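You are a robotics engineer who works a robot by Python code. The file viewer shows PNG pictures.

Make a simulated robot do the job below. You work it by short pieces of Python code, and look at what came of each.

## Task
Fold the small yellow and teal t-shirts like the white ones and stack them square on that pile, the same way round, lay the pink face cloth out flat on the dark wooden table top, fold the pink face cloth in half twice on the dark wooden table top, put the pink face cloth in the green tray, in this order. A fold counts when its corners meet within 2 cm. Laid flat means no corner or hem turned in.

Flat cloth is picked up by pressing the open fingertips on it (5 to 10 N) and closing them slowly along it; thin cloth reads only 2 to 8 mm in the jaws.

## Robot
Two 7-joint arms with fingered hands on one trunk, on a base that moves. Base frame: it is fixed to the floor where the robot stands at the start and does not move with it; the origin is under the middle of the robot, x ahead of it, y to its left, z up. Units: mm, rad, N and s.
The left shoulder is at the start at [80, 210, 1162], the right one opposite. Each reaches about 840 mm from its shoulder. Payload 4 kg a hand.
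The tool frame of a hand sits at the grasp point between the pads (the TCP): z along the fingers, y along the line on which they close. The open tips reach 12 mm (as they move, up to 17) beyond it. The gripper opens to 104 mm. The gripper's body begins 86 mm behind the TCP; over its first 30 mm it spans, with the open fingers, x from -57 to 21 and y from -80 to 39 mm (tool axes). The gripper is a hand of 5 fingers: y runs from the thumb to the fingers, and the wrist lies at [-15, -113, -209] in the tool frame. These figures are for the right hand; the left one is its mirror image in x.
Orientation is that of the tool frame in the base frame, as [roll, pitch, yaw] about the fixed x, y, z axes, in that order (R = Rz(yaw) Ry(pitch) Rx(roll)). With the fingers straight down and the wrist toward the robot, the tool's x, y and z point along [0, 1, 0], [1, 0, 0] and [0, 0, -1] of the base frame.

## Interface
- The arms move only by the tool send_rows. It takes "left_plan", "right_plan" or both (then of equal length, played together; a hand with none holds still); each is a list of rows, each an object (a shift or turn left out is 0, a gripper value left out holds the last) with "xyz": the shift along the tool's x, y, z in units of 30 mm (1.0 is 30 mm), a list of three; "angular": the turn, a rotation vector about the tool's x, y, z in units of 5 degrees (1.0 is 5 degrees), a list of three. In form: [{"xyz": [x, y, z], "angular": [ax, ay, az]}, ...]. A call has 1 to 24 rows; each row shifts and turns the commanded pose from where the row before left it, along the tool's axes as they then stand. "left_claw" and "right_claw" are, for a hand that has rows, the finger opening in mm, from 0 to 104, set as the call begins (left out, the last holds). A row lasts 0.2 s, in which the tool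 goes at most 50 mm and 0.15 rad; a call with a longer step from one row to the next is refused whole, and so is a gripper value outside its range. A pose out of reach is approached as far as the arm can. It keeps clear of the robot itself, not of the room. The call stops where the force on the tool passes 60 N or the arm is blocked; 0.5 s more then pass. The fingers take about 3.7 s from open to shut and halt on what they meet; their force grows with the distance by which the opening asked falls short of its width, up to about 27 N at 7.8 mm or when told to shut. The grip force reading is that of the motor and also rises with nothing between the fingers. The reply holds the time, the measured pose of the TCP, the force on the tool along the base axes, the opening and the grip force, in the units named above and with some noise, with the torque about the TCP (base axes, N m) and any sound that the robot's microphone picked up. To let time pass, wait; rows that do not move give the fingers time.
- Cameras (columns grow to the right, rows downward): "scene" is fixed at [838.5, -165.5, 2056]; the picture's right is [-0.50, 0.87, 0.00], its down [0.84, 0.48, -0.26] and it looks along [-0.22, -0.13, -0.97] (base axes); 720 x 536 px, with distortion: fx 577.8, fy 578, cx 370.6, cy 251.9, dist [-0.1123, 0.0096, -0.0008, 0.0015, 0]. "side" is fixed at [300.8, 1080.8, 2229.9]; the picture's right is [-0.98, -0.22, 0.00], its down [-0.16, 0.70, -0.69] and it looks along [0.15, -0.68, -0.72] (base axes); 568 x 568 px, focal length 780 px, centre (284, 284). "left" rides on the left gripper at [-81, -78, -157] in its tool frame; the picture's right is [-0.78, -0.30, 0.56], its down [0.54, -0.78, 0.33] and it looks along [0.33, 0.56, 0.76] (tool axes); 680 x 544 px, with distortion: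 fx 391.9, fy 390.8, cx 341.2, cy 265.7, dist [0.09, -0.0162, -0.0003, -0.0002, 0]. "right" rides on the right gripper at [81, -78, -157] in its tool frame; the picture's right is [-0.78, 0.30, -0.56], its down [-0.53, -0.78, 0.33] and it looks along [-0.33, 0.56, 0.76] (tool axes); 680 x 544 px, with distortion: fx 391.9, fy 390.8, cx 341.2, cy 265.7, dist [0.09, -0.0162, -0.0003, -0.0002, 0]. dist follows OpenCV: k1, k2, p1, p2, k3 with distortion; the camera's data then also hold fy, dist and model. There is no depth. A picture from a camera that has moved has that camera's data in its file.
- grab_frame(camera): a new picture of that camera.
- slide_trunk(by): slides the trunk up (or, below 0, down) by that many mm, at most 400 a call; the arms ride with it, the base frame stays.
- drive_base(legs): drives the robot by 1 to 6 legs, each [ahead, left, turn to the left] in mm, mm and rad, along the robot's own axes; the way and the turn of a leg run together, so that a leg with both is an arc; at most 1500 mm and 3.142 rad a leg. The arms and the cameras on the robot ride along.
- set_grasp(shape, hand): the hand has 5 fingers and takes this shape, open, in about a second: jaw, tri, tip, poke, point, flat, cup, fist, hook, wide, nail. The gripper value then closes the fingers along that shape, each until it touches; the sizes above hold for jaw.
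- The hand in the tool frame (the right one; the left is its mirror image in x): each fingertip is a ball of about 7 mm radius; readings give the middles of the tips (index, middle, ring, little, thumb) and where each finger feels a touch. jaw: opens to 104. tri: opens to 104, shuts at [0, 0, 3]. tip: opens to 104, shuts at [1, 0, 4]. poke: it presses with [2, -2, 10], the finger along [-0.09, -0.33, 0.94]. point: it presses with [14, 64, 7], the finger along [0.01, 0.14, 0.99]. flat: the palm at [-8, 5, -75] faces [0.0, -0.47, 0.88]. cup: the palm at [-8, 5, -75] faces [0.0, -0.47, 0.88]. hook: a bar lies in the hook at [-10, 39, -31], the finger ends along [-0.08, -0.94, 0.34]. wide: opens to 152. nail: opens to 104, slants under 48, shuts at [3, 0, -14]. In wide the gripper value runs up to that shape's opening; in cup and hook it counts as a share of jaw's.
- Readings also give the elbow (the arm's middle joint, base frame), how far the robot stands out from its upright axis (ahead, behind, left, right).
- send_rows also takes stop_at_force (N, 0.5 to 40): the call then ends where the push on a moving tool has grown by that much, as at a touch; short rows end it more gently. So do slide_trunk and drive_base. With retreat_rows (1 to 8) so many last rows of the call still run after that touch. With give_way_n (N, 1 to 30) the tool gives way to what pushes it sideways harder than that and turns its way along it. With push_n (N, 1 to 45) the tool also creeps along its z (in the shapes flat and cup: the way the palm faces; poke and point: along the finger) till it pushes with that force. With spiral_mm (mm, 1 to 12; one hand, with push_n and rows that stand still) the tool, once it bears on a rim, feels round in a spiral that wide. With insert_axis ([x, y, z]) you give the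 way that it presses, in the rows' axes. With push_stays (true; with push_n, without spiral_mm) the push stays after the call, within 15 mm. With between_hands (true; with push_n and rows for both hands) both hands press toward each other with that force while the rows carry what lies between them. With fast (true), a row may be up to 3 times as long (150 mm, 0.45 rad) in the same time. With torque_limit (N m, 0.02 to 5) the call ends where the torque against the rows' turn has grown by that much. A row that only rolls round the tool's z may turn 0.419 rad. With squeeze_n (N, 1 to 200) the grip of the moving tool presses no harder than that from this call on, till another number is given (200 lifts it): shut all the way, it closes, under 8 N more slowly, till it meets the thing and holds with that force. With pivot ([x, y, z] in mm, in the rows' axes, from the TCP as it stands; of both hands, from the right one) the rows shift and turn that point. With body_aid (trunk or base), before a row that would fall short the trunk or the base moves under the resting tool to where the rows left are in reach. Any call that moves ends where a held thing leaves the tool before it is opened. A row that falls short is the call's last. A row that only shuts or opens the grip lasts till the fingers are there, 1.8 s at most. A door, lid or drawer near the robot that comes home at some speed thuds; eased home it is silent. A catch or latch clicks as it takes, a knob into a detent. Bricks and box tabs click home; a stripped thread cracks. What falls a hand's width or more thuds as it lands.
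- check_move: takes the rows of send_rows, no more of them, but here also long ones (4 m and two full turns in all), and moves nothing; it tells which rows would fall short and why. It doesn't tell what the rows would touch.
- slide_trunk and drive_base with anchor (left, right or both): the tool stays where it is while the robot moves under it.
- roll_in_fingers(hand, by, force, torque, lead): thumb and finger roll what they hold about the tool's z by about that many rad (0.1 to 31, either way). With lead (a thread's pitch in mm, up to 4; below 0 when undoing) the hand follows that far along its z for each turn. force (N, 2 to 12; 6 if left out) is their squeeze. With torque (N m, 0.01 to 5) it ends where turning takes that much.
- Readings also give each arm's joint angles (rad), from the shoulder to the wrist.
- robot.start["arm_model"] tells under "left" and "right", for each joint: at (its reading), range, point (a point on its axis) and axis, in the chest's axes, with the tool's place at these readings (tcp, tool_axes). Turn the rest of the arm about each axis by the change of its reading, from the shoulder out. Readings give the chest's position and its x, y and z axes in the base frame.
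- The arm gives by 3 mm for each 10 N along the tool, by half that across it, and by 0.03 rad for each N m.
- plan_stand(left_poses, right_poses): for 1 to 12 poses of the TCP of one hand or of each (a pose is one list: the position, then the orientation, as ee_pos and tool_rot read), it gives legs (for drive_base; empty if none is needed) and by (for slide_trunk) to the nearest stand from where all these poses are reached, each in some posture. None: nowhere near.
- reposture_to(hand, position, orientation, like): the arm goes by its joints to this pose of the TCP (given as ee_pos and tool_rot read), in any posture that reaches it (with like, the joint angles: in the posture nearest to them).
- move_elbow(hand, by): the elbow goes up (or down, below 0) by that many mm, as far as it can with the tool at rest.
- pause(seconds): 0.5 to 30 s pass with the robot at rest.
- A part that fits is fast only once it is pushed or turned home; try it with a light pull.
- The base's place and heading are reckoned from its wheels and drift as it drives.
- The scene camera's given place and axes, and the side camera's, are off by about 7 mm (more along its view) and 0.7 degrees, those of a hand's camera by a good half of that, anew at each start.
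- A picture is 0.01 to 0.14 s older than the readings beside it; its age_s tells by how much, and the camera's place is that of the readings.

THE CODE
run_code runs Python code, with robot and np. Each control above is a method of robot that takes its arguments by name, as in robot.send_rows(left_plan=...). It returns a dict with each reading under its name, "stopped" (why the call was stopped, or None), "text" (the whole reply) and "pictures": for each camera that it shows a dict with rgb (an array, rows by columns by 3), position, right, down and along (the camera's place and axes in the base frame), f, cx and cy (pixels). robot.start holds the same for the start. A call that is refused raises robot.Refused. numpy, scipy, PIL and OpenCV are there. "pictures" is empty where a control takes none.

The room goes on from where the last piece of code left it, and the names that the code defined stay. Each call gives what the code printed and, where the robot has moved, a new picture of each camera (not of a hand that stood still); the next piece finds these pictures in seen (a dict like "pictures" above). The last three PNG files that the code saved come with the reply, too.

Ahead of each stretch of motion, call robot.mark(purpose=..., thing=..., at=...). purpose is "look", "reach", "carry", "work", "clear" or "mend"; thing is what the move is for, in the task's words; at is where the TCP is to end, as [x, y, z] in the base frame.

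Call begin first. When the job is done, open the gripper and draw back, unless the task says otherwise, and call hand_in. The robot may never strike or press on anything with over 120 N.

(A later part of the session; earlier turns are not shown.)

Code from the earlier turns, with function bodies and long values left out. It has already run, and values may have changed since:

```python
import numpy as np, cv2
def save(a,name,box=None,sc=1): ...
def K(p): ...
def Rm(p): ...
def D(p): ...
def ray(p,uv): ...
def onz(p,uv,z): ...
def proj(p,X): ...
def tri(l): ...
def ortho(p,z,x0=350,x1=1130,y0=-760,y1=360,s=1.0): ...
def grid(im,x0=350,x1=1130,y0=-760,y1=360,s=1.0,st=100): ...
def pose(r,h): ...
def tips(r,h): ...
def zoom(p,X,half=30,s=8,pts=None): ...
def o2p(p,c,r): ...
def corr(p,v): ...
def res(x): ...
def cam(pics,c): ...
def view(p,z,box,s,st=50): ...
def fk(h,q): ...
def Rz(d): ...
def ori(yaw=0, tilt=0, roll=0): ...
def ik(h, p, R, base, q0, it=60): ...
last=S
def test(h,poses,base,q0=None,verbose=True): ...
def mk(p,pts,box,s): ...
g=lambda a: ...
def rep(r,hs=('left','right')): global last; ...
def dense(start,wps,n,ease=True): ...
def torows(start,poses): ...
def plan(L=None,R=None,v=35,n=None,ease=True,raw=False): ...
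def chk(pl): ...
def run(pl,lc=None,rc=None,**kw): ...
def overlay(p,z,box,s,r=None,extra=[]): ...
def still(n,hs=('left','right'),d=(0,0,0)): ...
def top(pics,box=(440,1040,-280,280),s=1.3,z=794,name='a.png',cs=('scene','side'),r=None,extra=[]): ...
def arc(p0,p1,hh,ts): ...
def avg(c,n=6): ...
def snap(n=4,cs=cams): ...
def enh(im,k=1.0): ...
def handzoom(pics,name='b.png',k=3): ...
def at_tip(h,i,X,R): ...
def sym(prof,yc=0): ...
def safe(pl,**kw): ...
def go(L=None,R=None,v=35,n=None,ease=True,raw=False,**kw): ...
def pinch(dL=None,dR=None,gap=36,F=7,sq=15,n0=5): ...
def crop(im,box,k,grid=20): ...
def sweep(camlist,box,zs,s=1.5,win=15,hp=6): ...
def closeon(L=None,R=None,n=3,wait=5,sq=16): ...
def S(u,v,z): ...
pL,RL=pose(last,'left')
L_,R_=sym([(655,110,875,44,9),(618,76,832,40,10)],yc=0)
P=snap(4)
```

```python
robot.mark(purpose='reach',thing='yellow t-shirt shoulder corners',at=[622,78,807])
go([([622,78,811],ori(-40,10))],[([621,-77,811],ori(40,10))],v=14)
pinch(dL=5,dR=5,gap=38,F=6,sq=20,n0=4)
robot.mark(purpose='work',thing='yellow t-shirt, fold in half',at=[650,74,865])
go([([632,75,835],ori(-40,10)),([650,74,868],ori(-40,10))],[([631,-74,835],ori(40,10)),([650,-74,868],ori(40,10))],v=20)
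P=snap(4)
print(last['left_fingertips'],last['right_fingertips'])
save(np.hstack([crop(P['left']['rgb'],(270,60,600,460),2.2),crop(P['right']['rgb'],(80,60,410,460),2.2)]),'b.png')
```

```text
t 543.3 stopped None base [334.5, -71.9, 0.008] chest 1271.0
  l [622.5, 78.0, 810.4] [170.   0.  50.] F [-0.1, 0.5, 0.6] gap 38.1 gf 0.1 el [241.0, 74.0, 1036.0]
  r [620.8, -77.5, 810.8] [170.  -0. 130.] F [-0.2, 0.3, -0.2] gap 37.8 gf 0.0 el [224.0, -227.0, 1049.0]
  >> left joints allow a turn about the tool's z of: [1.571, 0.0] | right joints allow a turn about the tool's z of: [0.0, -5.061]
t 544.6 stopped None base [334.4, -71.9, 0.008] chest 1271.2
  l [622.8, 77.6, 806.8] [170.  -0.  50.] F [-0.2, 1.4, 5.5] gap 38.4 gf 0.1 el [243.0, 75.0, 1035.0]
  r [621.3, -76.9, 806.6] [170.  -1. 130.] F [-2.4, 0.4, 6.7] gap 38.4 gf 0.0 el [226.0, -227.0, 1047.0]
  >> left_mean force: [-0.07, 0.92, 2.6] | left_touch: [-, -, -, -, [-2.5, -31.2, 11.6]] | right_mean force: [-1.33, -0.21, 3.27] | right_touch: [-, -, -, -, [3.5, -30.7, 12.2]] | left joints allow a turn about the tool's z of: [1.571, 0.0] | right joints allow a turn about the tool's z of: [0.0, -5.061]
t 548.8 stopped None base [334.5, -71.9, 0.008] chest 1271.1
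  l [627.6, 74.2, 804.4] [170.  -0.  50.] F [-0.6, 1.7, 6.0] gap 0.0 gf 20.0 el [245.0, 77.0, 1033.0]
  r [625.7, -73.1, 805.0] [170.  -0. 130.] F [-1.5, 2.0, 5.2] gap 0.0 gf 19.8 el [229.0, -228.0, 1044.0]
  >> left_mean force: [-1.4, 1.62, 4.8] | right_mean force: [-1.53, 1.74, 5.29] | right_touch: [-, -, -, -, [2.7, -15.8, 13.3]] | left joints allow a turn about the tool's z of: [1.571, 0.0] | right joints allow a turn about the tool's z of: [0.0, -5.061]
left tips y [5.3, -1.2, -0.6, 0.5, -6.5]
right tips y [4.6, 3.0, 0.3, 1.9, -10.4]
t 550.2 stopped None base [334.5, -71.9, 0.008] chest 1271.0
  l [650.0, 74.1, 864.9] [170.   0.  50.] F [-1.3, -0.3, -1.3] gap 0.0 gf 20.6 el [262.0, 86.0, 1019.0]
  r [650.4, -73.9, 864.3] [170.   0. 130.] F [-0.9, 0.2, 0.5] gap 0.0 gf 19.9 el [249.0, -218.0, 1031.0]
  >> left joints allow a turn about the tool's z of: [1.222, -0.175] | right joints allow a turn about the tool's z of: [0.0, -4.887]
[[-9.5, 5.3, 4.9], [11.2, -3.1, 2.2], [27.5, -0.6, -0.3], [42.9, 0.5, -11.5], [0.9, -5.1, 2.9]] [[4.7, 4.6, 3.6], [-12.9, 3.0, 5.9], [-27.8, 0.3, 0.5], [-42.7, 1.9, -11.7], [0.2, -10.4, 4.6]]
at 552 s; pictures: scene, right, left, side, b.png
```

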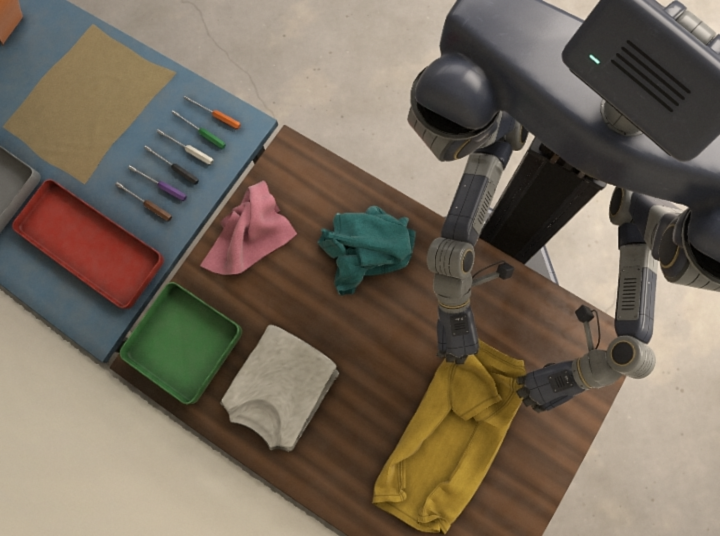

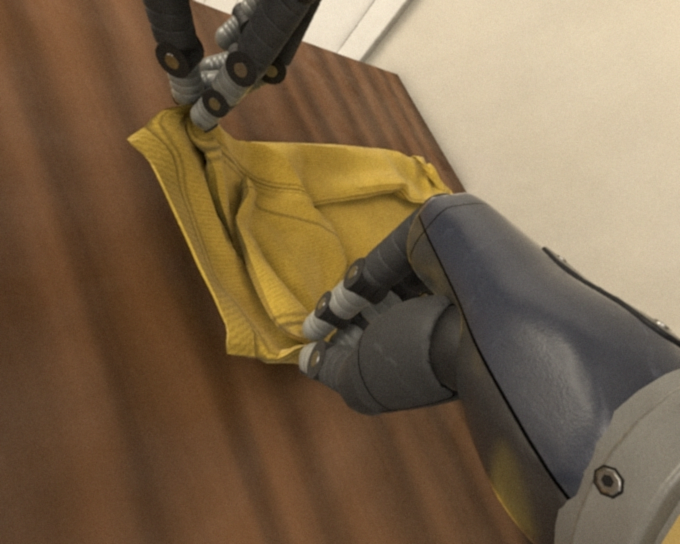

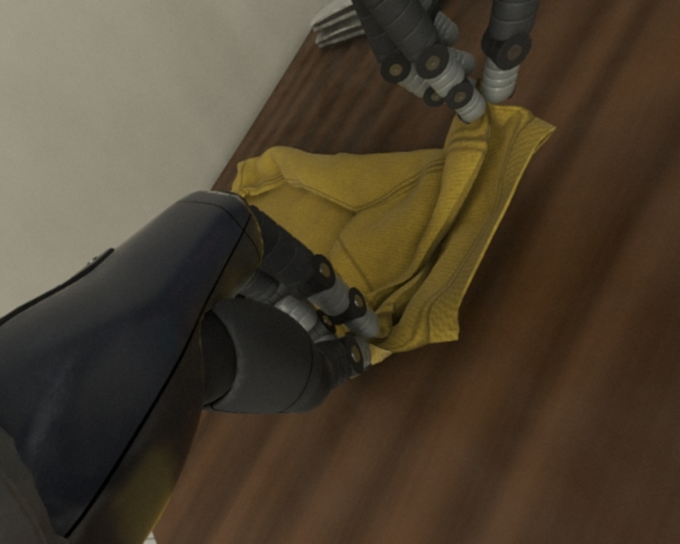

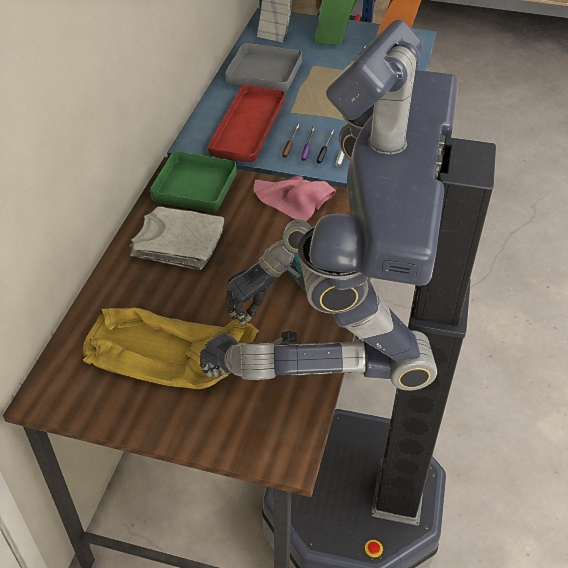

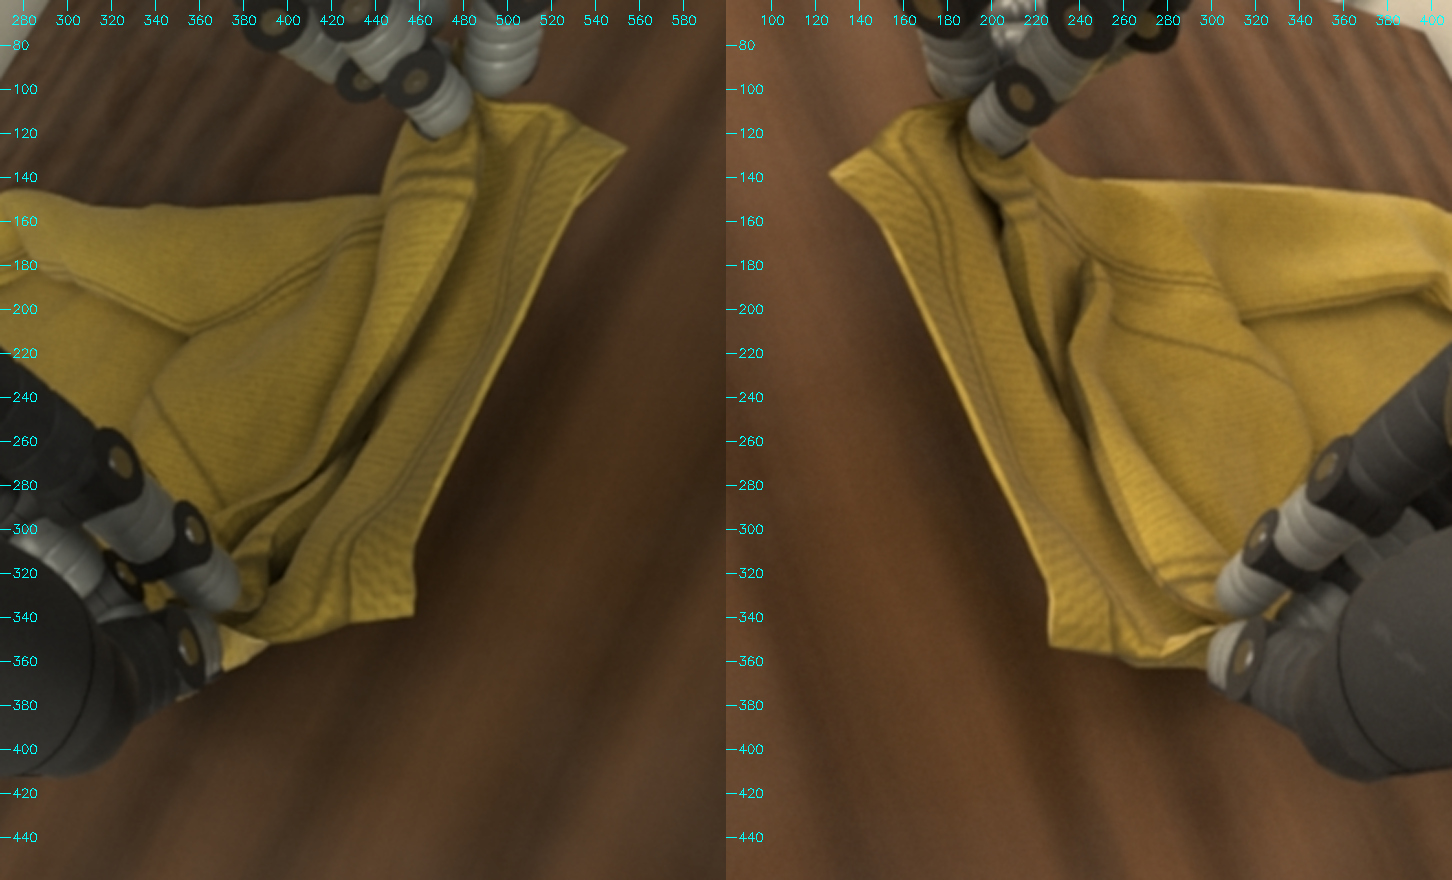

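```python
robot.mark(purpose='work',thing='yellow t-shirt, fold in half',at=[972,73,842])
prof=[(690,74,915,39,9),(750,74,950,37,6),(815,74,962,35,3),(880,74,948,33,0),(935,74,908,31,-3),(962,74,866,30,-4),(972,74,842,30,-4)]
L_,R_=sym(prof,yc=2)
pl=plan(L_,R_,v=26); c=chk(pl)
if 'every row' in c['text']:
    run(pl)
    P=snap(4)
    print(last['left_fingertips'],last['right_fingertips'])
    top(P,box=(740,1080,-160,160),s=2.2,z=808,r=last)
```

```text
check 21 rows: every row is in reach
left fingertips at the last pose, as now bent (base frame): [[971.0, 67.0, 835.0], [975.0, 89.0, 838.0], [986.0, 102.0, 840.0], [995.0, 114.0, 852.0], [968.0, 81.0, 837.0]]
right fingertips at the last pose, as now bent (base frame): [[973.0, -65.0, 838.0], [980.0, -80.0, 837.0], [986.0, -95.0, 842.0], [996.0, -107.0, 854.0], [962.0, -77.0, 839.0]]
t 557.7 stopped None base [334.5, -71.9, 0.008] chest 1271.6
  l [971.7, 77.4, 839.9] [-175.    0.   60.] F [0.2, 0.6, -0.2] gap 0.0 gf 20.1 el [593.0, 159.0, 1029.0]
  r [972.9, -71.6, 841.6] [-176.   -0.  120.] F [1.4, 1.2, -2.3] gap 0.0 gf 20.1 el [644.0, -304.0, 1073.0]
  >> left joints allow a turn about the tool's z of: [0.698, -1.745] | right joints allow a turn about the tool's z of: [1.222, -0.698]
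[[-9.5, 5.3, 4.9], [11.2, -3.1, 2.2], [27.5, -0.6, -0.3], [42.9, 0.5, -11.5], [0.9, -5.1, 2.9]] [[4.7, 4.6, 3.6], [-11.0, 4.2, 5.0], [-27.8, 0.3, 0.5], [-42.7, 1.9, -11.7], [0.2, -10.4, 4.6]]
at 558 s; pictures: scene, right, left, side, a.png
```

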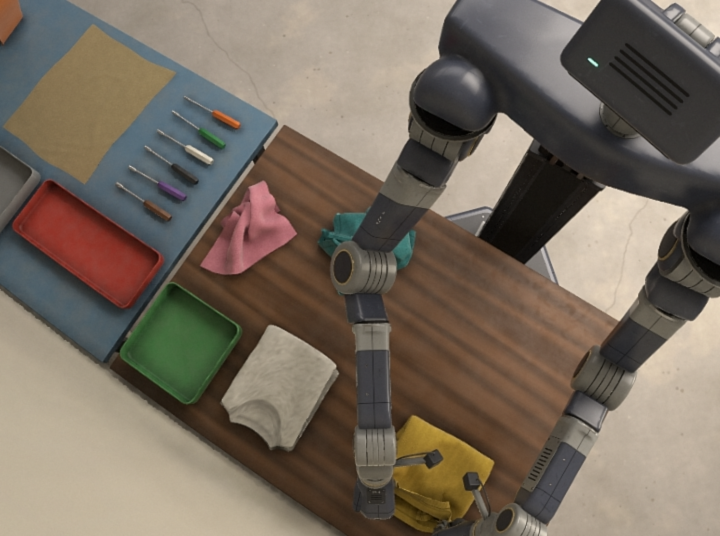

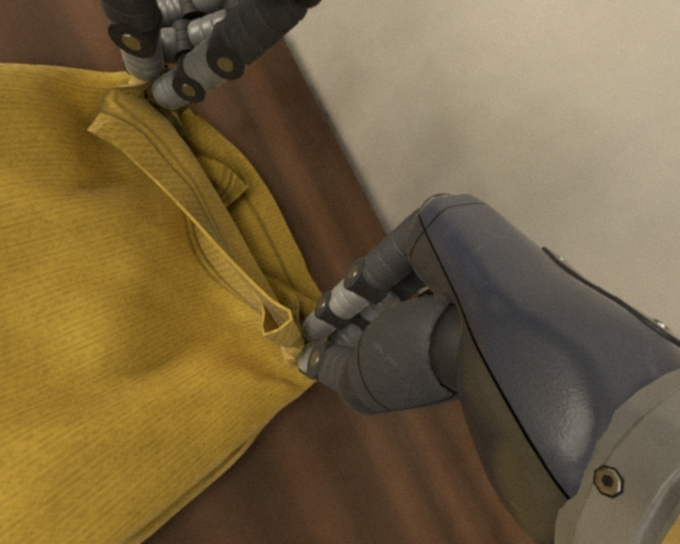

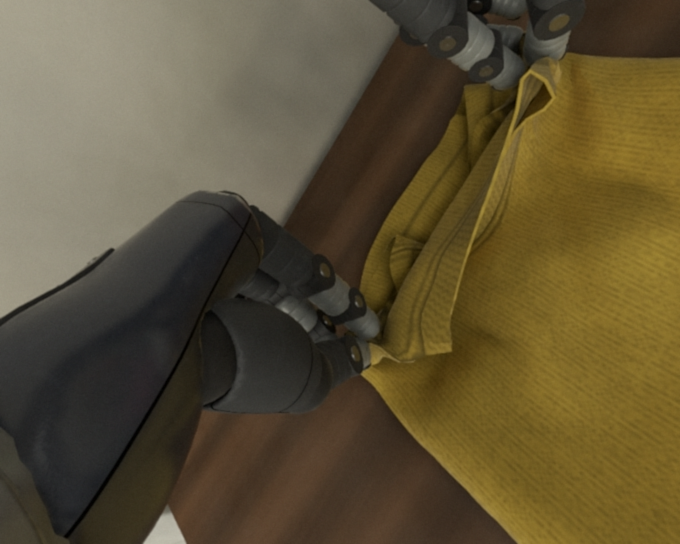

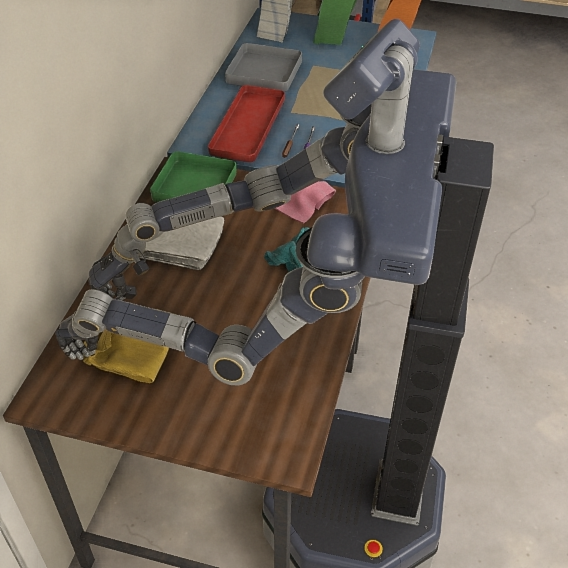

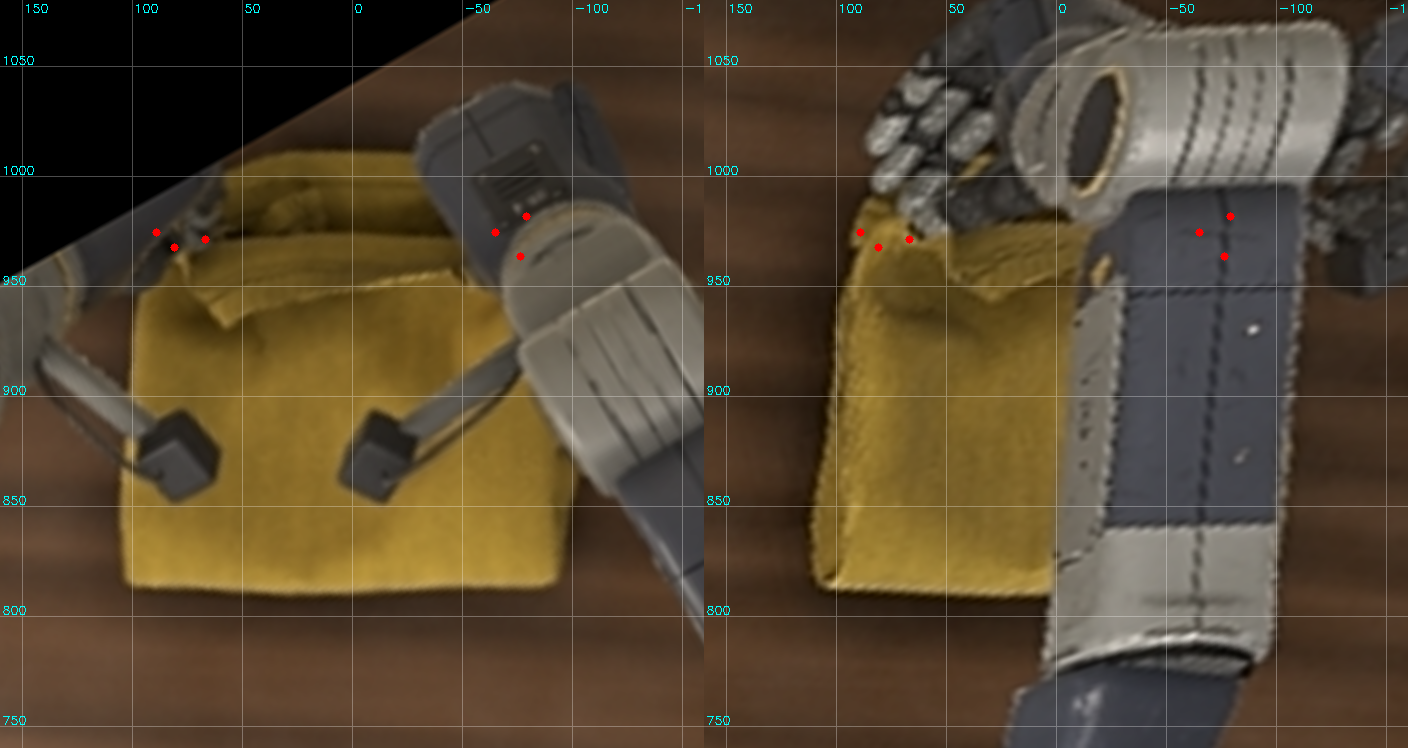

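```python
cl,cr,cs_=cam(P,'left'),cam(P,'right'),cam(P,'scene')
print('L collar tip',tri([(cl,(452,352)),(cr,(88,130))]))
print('R collar tip',tri([(cl,(548,82)),(cr,(268,336))]))
for x,t in ((992,-4),(1010,-2),(1025,0)):
    L_,R_=sym([(985,74,828,30,-4),(x,74,822,30,t)],yc=2); print(x); print(robot.check_move(**plan(L_,R_,v=10))['text'][:200])
```

```text
L collar tip (array([929.2,  55.2, 837.8]), [0.3, 0.3])
R collar tip (array([944.5, -53.5, 854.7]), [2.4, 2.4])
992
every row is in reach
left fingertips at the last pose, as now bent (base frame): [[992.0, 66.0, 817.0], [995.0, 87.0, 820.0], [1006.0, 100.0, 822.0], [1015.0, 112.0, 834.0], [988.0, 80.0, 819.0]]
rig
1010
every row is in reach
left fingertips at the last pose, as now bent (base frame): [[1010.0, 66.0, 817.0], [1013.0, 87.0, 820.0], [1024.0, 100.0, 822.0], [1033.0, 113.0, 834.0], [1006.0, 80.0, 819.0]]

1025
every row is in reach
left fingertips at the last pose, as now bent (base frame): [[1025.0, 66.0, 817.0], [1028.0, 87.0, 820.0], [1039.0, 101.0, 822.0], [1047.0, 113.0, 834.0], [1021.0, 80.0, 819.0]]
at 558 s; pictures: scene, side
```

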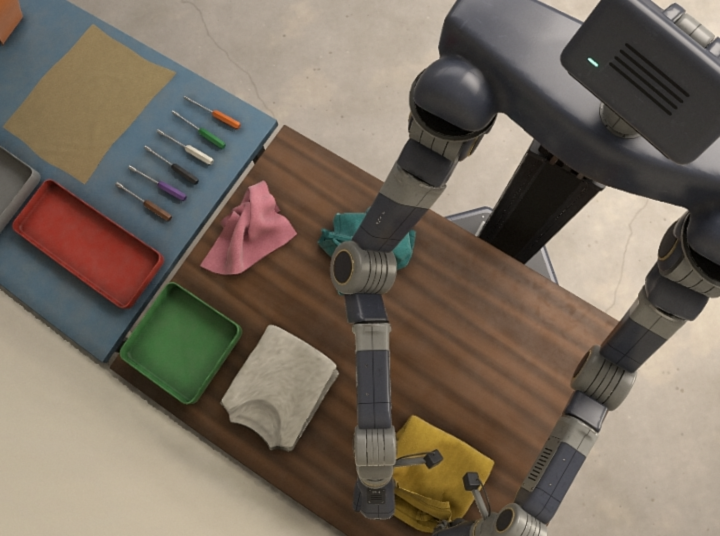

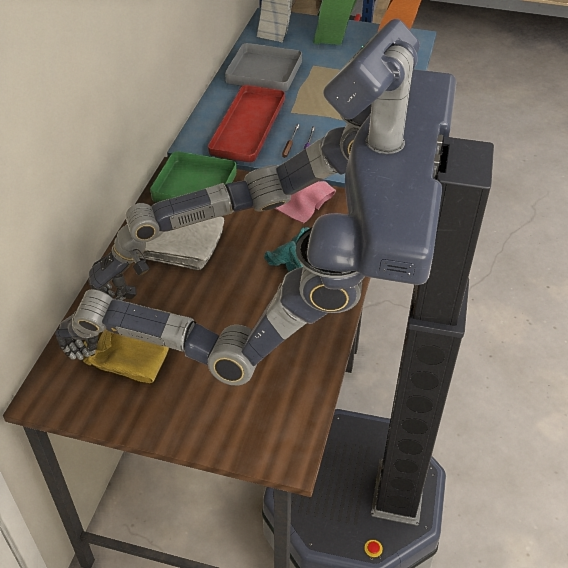

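```python
robot.mark(purpose='work',thing='yellow t-shirt, fold in half',at=[986,76,822])
L_,R_=sym([(981,74,830,30,-7),(986,74,821,30,-9)],yc=2)
go(L_,R_,v=8)
robot.mark(purpose='clear',thing='yellow t-shirt shoulders',at=[985,125,885])
L_,R_=sym([(1003,76,824,30,-4)],yc=2)
pl=plan(L_,R_,n=4,ease=False)
pl={k:[{'xyz':[0,0,0]}]*2+v for k,v in pl.items()}
run(pl,lc=38,rc=38)
L_,R_=sym([(1006,84,855,34,0),(975,130,885,55,8)],yc=2)
go(L_,R_,v=25)
P=snap(4)
top(P,box=(760,1080,-160,160),s=2.2,z=810,r=last)
```

```text
t 559.1 stopped None base [334.5, -71.9, 0.008] chest 1271.6
  l [985.9, 76.5, 821.4] [-171.   -0.   60.] F [-0.8, -0.2, 0.9] gap 0.0 gf 20.0 el [621.0, 154.0, 1051.0]
  r [985.7, -71.2, 821.6] [-171.    0.  120.] F [1.7, -0.9, 1.4] gap 0.0 gf 19.8 el [663.0, -273.0, 1096.0]
  >> left joints allow a turn about the tool's z of: [0.524, -1.396] | right joints allow a turn about the tool's z of: [0.873, -0.349]
t 562.2 stopped None base [334.5, -71.9, 0.008] chest 1271.6
  l [1003.9, 78.1, 823.5] [-176.    0.   60.] F [-1.1, 0.5, 0.1] gap 37.2 gf 0.2 el [622.0, 156.0, 1053.0]
  r [1002.4, -74.6, 823.5] [-176.    0.  120.] F [1.2, 0.6, 0.4] gap 36.3 gf 0.1 el [660.0, -278.0, 1092.0]
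  >> left joints allow a turn about the tool's z of: [0.349, -1.571] | right joints allow a turn about the tool's z of: [1.047, -0.349]
t 563.7 stopped None base [334.5, -71.9, 0.008] chest 1270.9
  l [974.6, 131.5, 885.0] [172.  -0.  35.] F [0.0, -0.3, -0.7] gap 37.2 gf 0.0 el [609.0, 196.0, 1046.0]
  r [974.8, -127.9, 885.4] [172.   0. 145.] F [1.0, 1.4, -0.6] gap 36.3 gf 0.0 el [620.0, -355.0, 1060.0]
  >> left joints allow a turn about the tool's z of: [0.524, -2.793] | right joints allow a turn about the tool's z of: [2.443, -0.698]
at 564 s; pictures: scene, right, left, side, a.png
```

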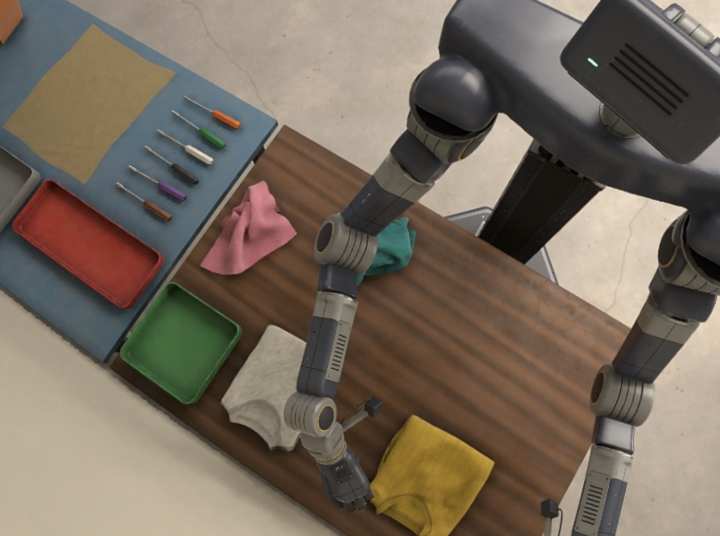

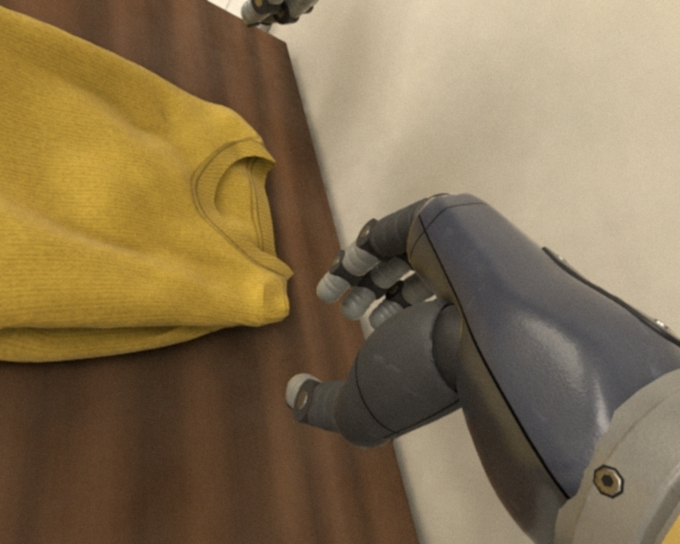

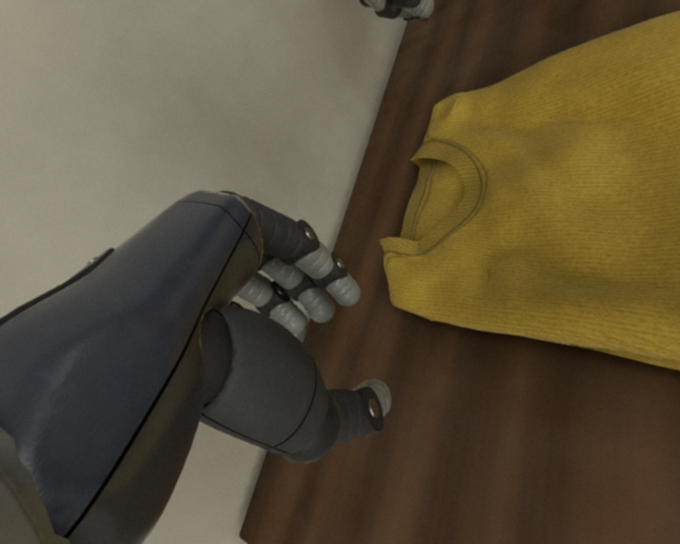

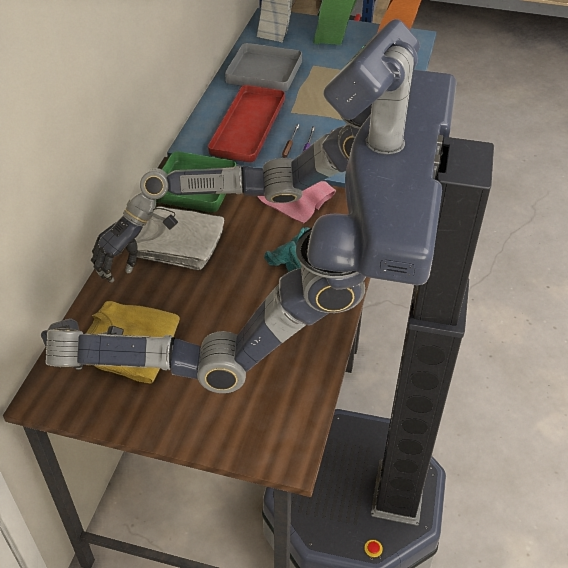

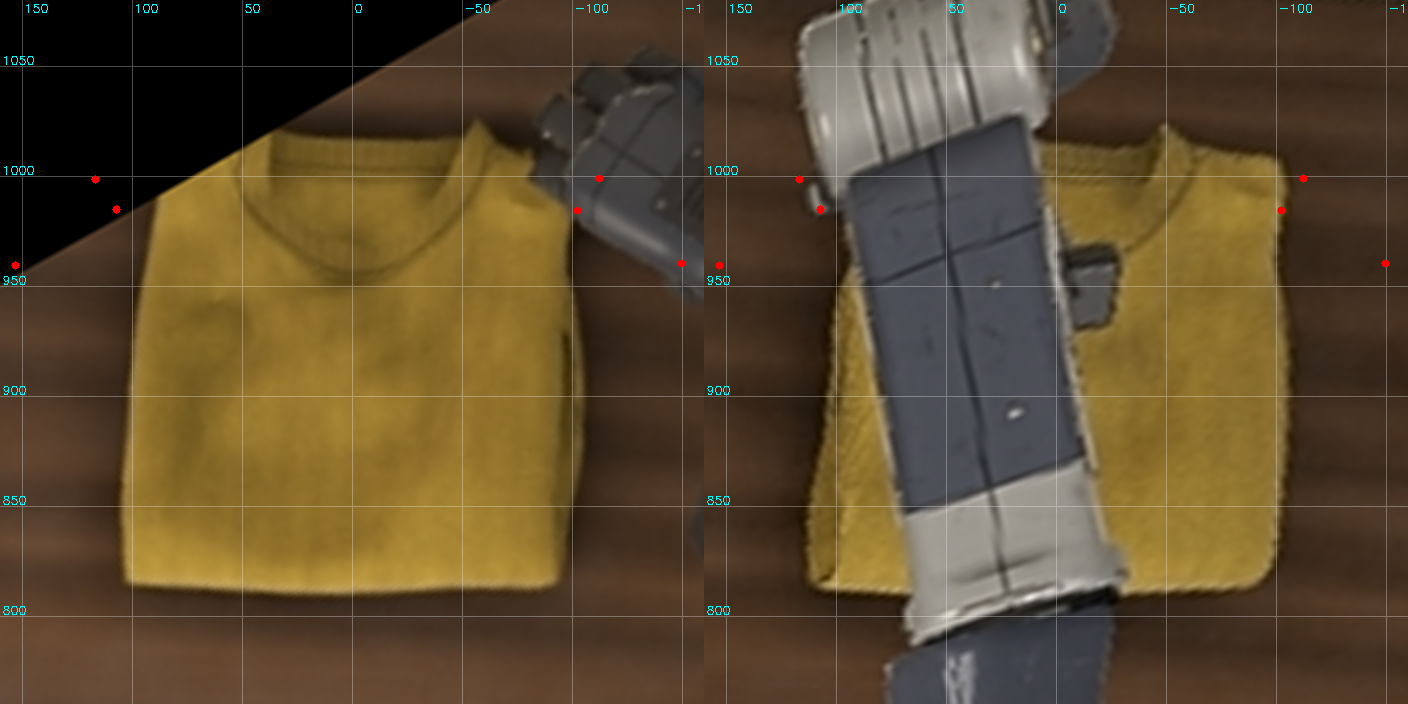

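```python
P=snap(8)
a=overlay(cam(P,'side'),822,(770,1060,-500,-230),2.6,None,[])
b=overlay(cam(P,'scene'),822,(770,1060,-500,-230),2.6,None,[])
save(np.hstack([b,a]),'a.png')
save(np.hstack([overlay(cam(P,c),806,(770,1060,-135,135),2.6,None,[]) for c in ('left','right')]),'b.png')
```

```text
at 564 s; pictures: a.png, b.png
```

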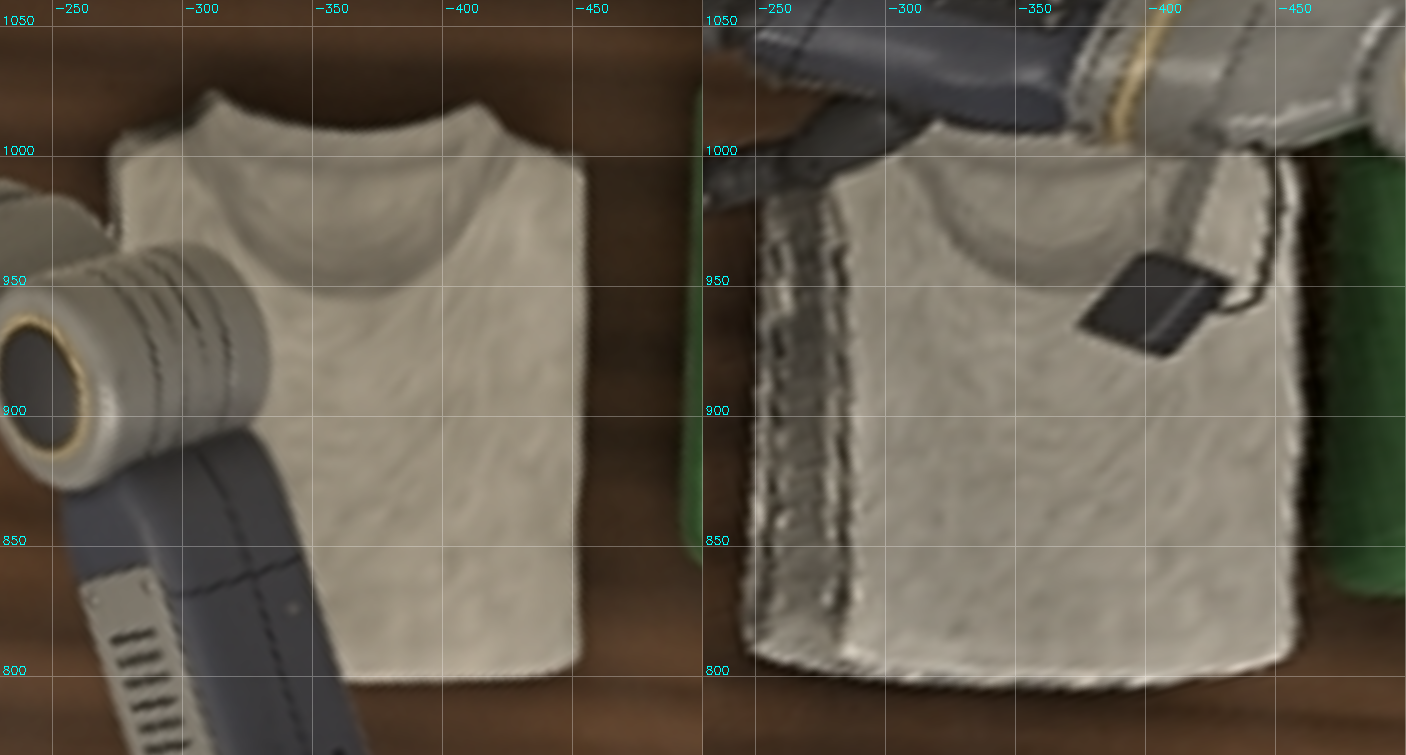

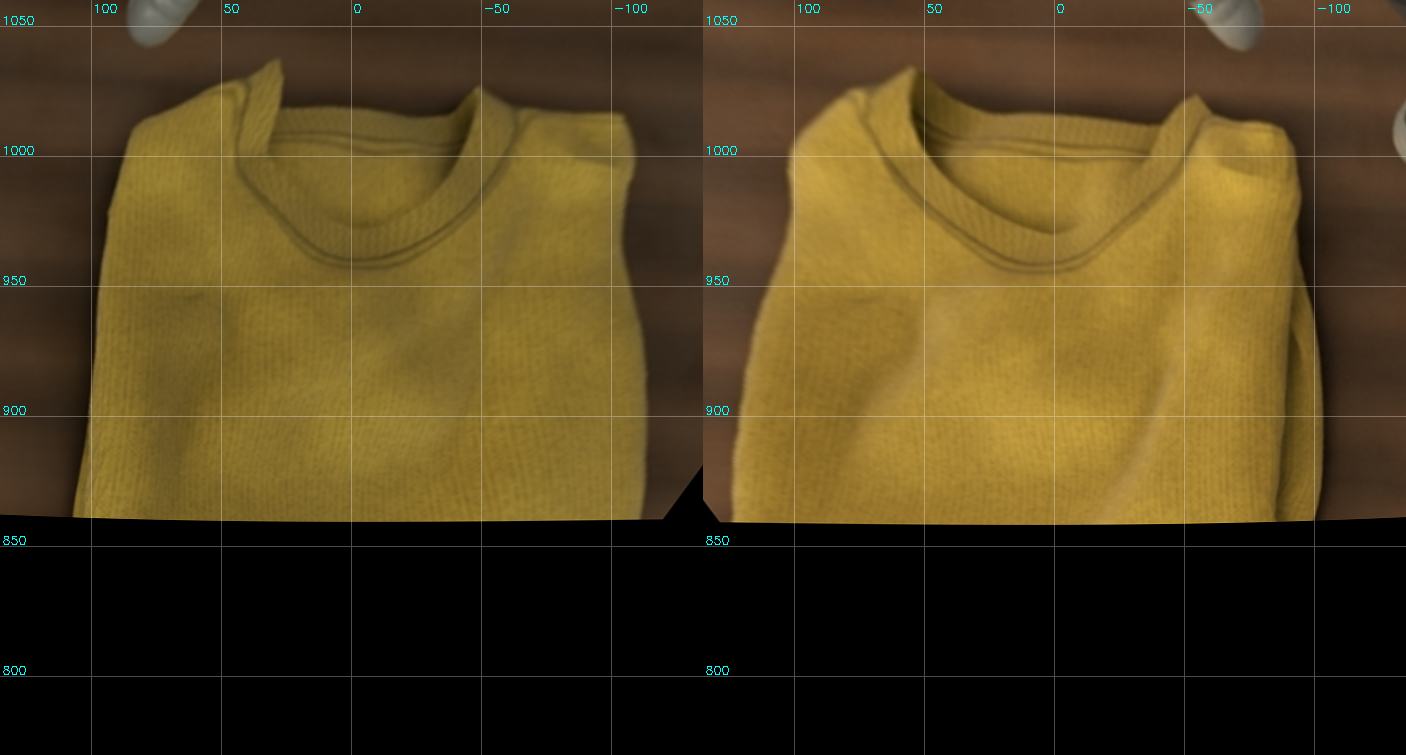

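```python
save(np.hstack([crop(P['left']['rgb'],(360,220,520,360),4.5),crop(P['right']['rgb'],(160,70,320,210),4.5)]),'a.png')
save(np.hstack([crop(P['left']['rgb'],(390,60,550,200),4.5),crop(P['right']['rgb'],(160,230,320,370),4.5)]),'b.png')
cl,cr,cs_=cam(P,'left'),cam(P,'right'),cam(P,'scene')
zs=np.arange(792,846,2.)
box=(900,1040,-120,120)
H,Sc=sweep([cl,cr],box,zs,s=2,win=12,hp=3)
print('y   ',[120-i*10 for i in range(24)])
for i in range(0,H.shape[0],20): print(1040-i//2,[int(H[i,j])-800 if Sc[i,j]>.4 else -99 for j in range(0,H.shape[1],20)])
```

```text
y    [120, 110, 100, 90, 80, 70, 60, 50, 40, 30, 20, 10, 0, -10, -20, -30, -40, -50, -60, -70, -80, -90, -100, -110]
1040 [-6, -2, 0, 2, 12, -99, 20, 20, 20, 20, 16, 16, 16, 4, 14, 14, 12, 30, 6, 2, 6, 6, 6, 4]
1030 [10, 4, 6, 32, 2, -99, 20, 20, 22, 24, 18, 18, 28, 10, 8, 8, 2, 40, 8, 38, 8, 18, 18, 16]
1020 [36, 6, 12, 42, 18, 20, 20, 20, -99, -99, 18, 22, 20, 16, 12, 32, 34, 40, 34, 18, 18, 22, 18, 14]
1010 [6, 10, 16, 14, 16, 20, 20, 12, 24, 10, 20, 26, 28, 16, 14, -99, 36, -2, 36, 20, 30, 30, 26, 24]
1000 [12, 14, 16, 16, 14, 18, 24, -99, -99, -99, 22, 28, 20, 20, 18, 44, -2, -2, 12, 20, -99, 18, 18, 34]
990 [24, 20, 16, 16, 16, -99, -99, -99, 4, 2, 18, 18, 18, 32, -99, -2, -2, 12, 12, -99, -99, 16, 16, 16]
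980 [26, 12, 12, 12, 12, -99, -99, 18, 18, 2, -2, 14, 12, 6, -6, -4, 14, 12, -99, 24, 14, 14, 14, 14]
970 [32, 12, 12, 12, 12, 18, -99, 18, 18, 16, 14, 14, 14, 8, 12, 14, 14, -99, -99, -99, 42, 14, 14, 14]
960 [10, 14, 12, 12, -99, 18, 18, 14, 16, 14, 14, 14, -99, 10, 12, 14, -99, 38, -4, -99, 14, 14, 14, -99]
950 [-4, 14, 14, 14, -99, 10, 12, 12, 44, 16, 14, 16, -99, 10, 12, -99, -99, -4, 42, 28, -99, 14, 14, 14]
940 [-4, 16, 16, 16, -99, 14, 12, 12, 12, -99, -99, 20, -99, -99, -99, -99, 12, 26, -99, 42, -99, 18, 12, 14]
930 [-4, 18, 18, 18, -99, -99, -99, 12, 12, -99, -99, 22, 20, -99, -99, -99, 12, -99, -99, 36, -99, 20, 14, 14]
920 [18, 18, 18, 18, -99, -99, 12, 12, -99, -99, -99, -99, 20, 18, -99, -99, -99, -99, -99, -99, -99, 22, 14, 14]
910 [4, 18, 18, 20, 22, 16, 16, -99, -99, -99, -99, -99, -99, -99, -99, -99, 12, -99, -99, 42, -99, 22, 14, 14]
at 564 s; pictures: a.png, b.png
```

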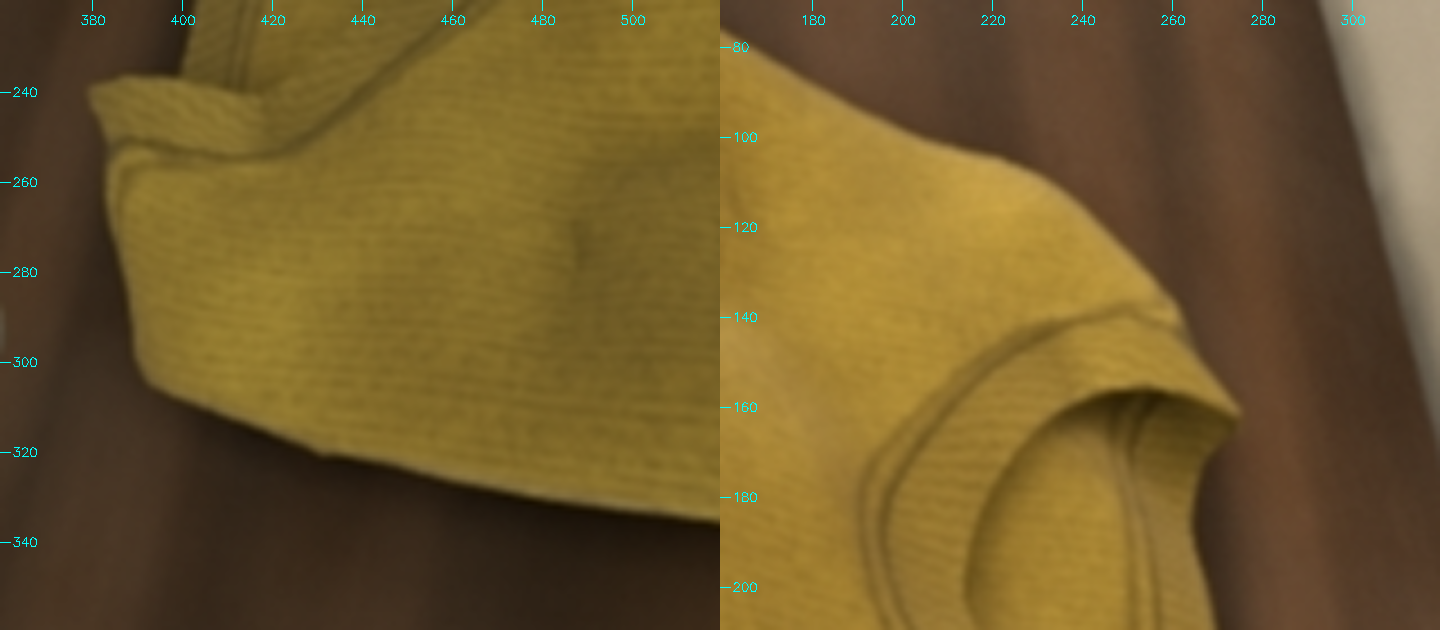

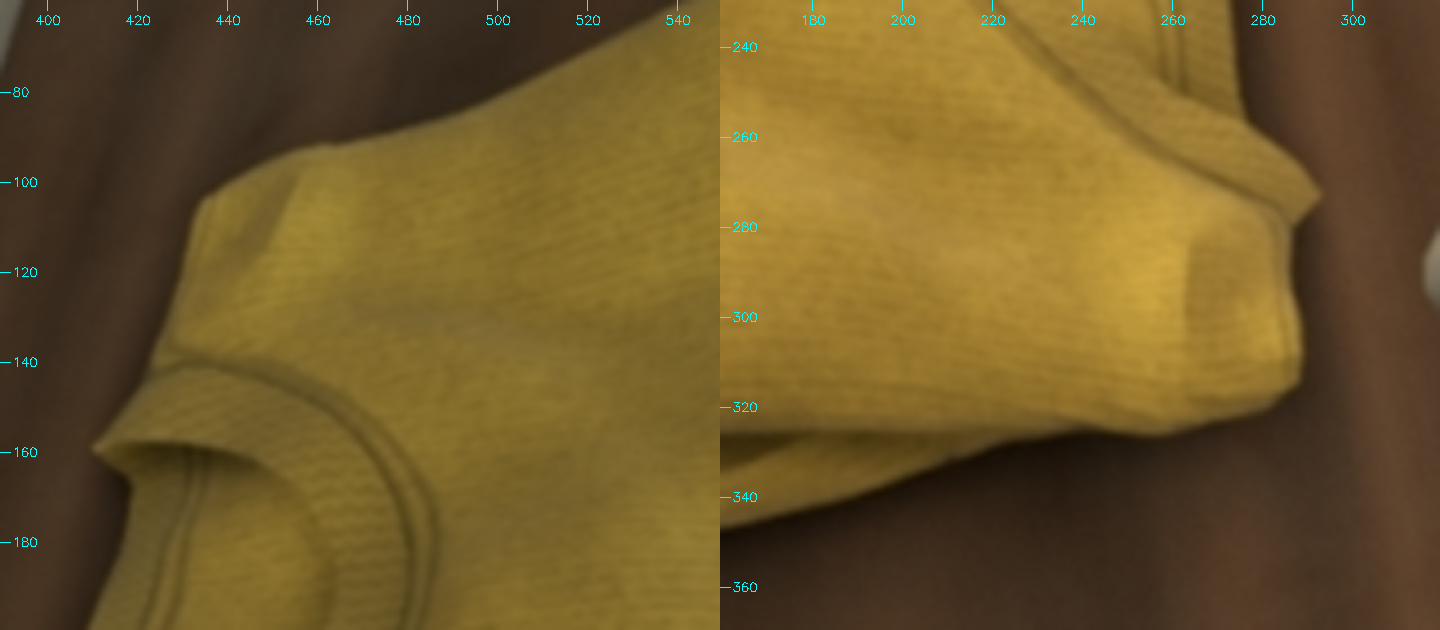

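```python
robot.mark(purpose='mend',thing='yellow t-shirt, open the half fold to narrow it',at=[990,81,819])
go([([985,100,860],ori(-56,6)),([990,81,835],ori(-56,5))],[([985,-104,860],ori(56,6)),([990,-87,835],ori(56,5))],v=20)
P2=snap(4)
save(np.hstack([crop(P2['left']['rgb'],(270,60,600,460),2.2),crop(P2['right']['rgb'],(80,60,410,460),2.2)]),'b.png')
top(P2,box=(900,1060,-130,130),s=2.8,z=814,r=last,cs=('left','right'))
```

```text
t 565.1 stopped None base [334.5, -71.9, 0.008] chest 1270.9
  l [989.4, 80.9, 834.8] [175.   0.  34.] F [-0.8, 0.5, 0.8] gap 37.2 gf 0.1 el [627.0, 174.0, 1058.0]
  r [990.4, -87.4, 834.4] [175.  -0. 146.] F [1.0, 0.5, 0.3] gap 36.3 gf 0.2 el [647.0, -310.0, 1077.0]
  >> left joints allow a turn about the tool's z of: [0.175, -2.443] | right joints allow a turn about the tool's z of: [1.92, -0.349]
at 565 s; pictures: scene, right, left, side, b.png, a.png
```

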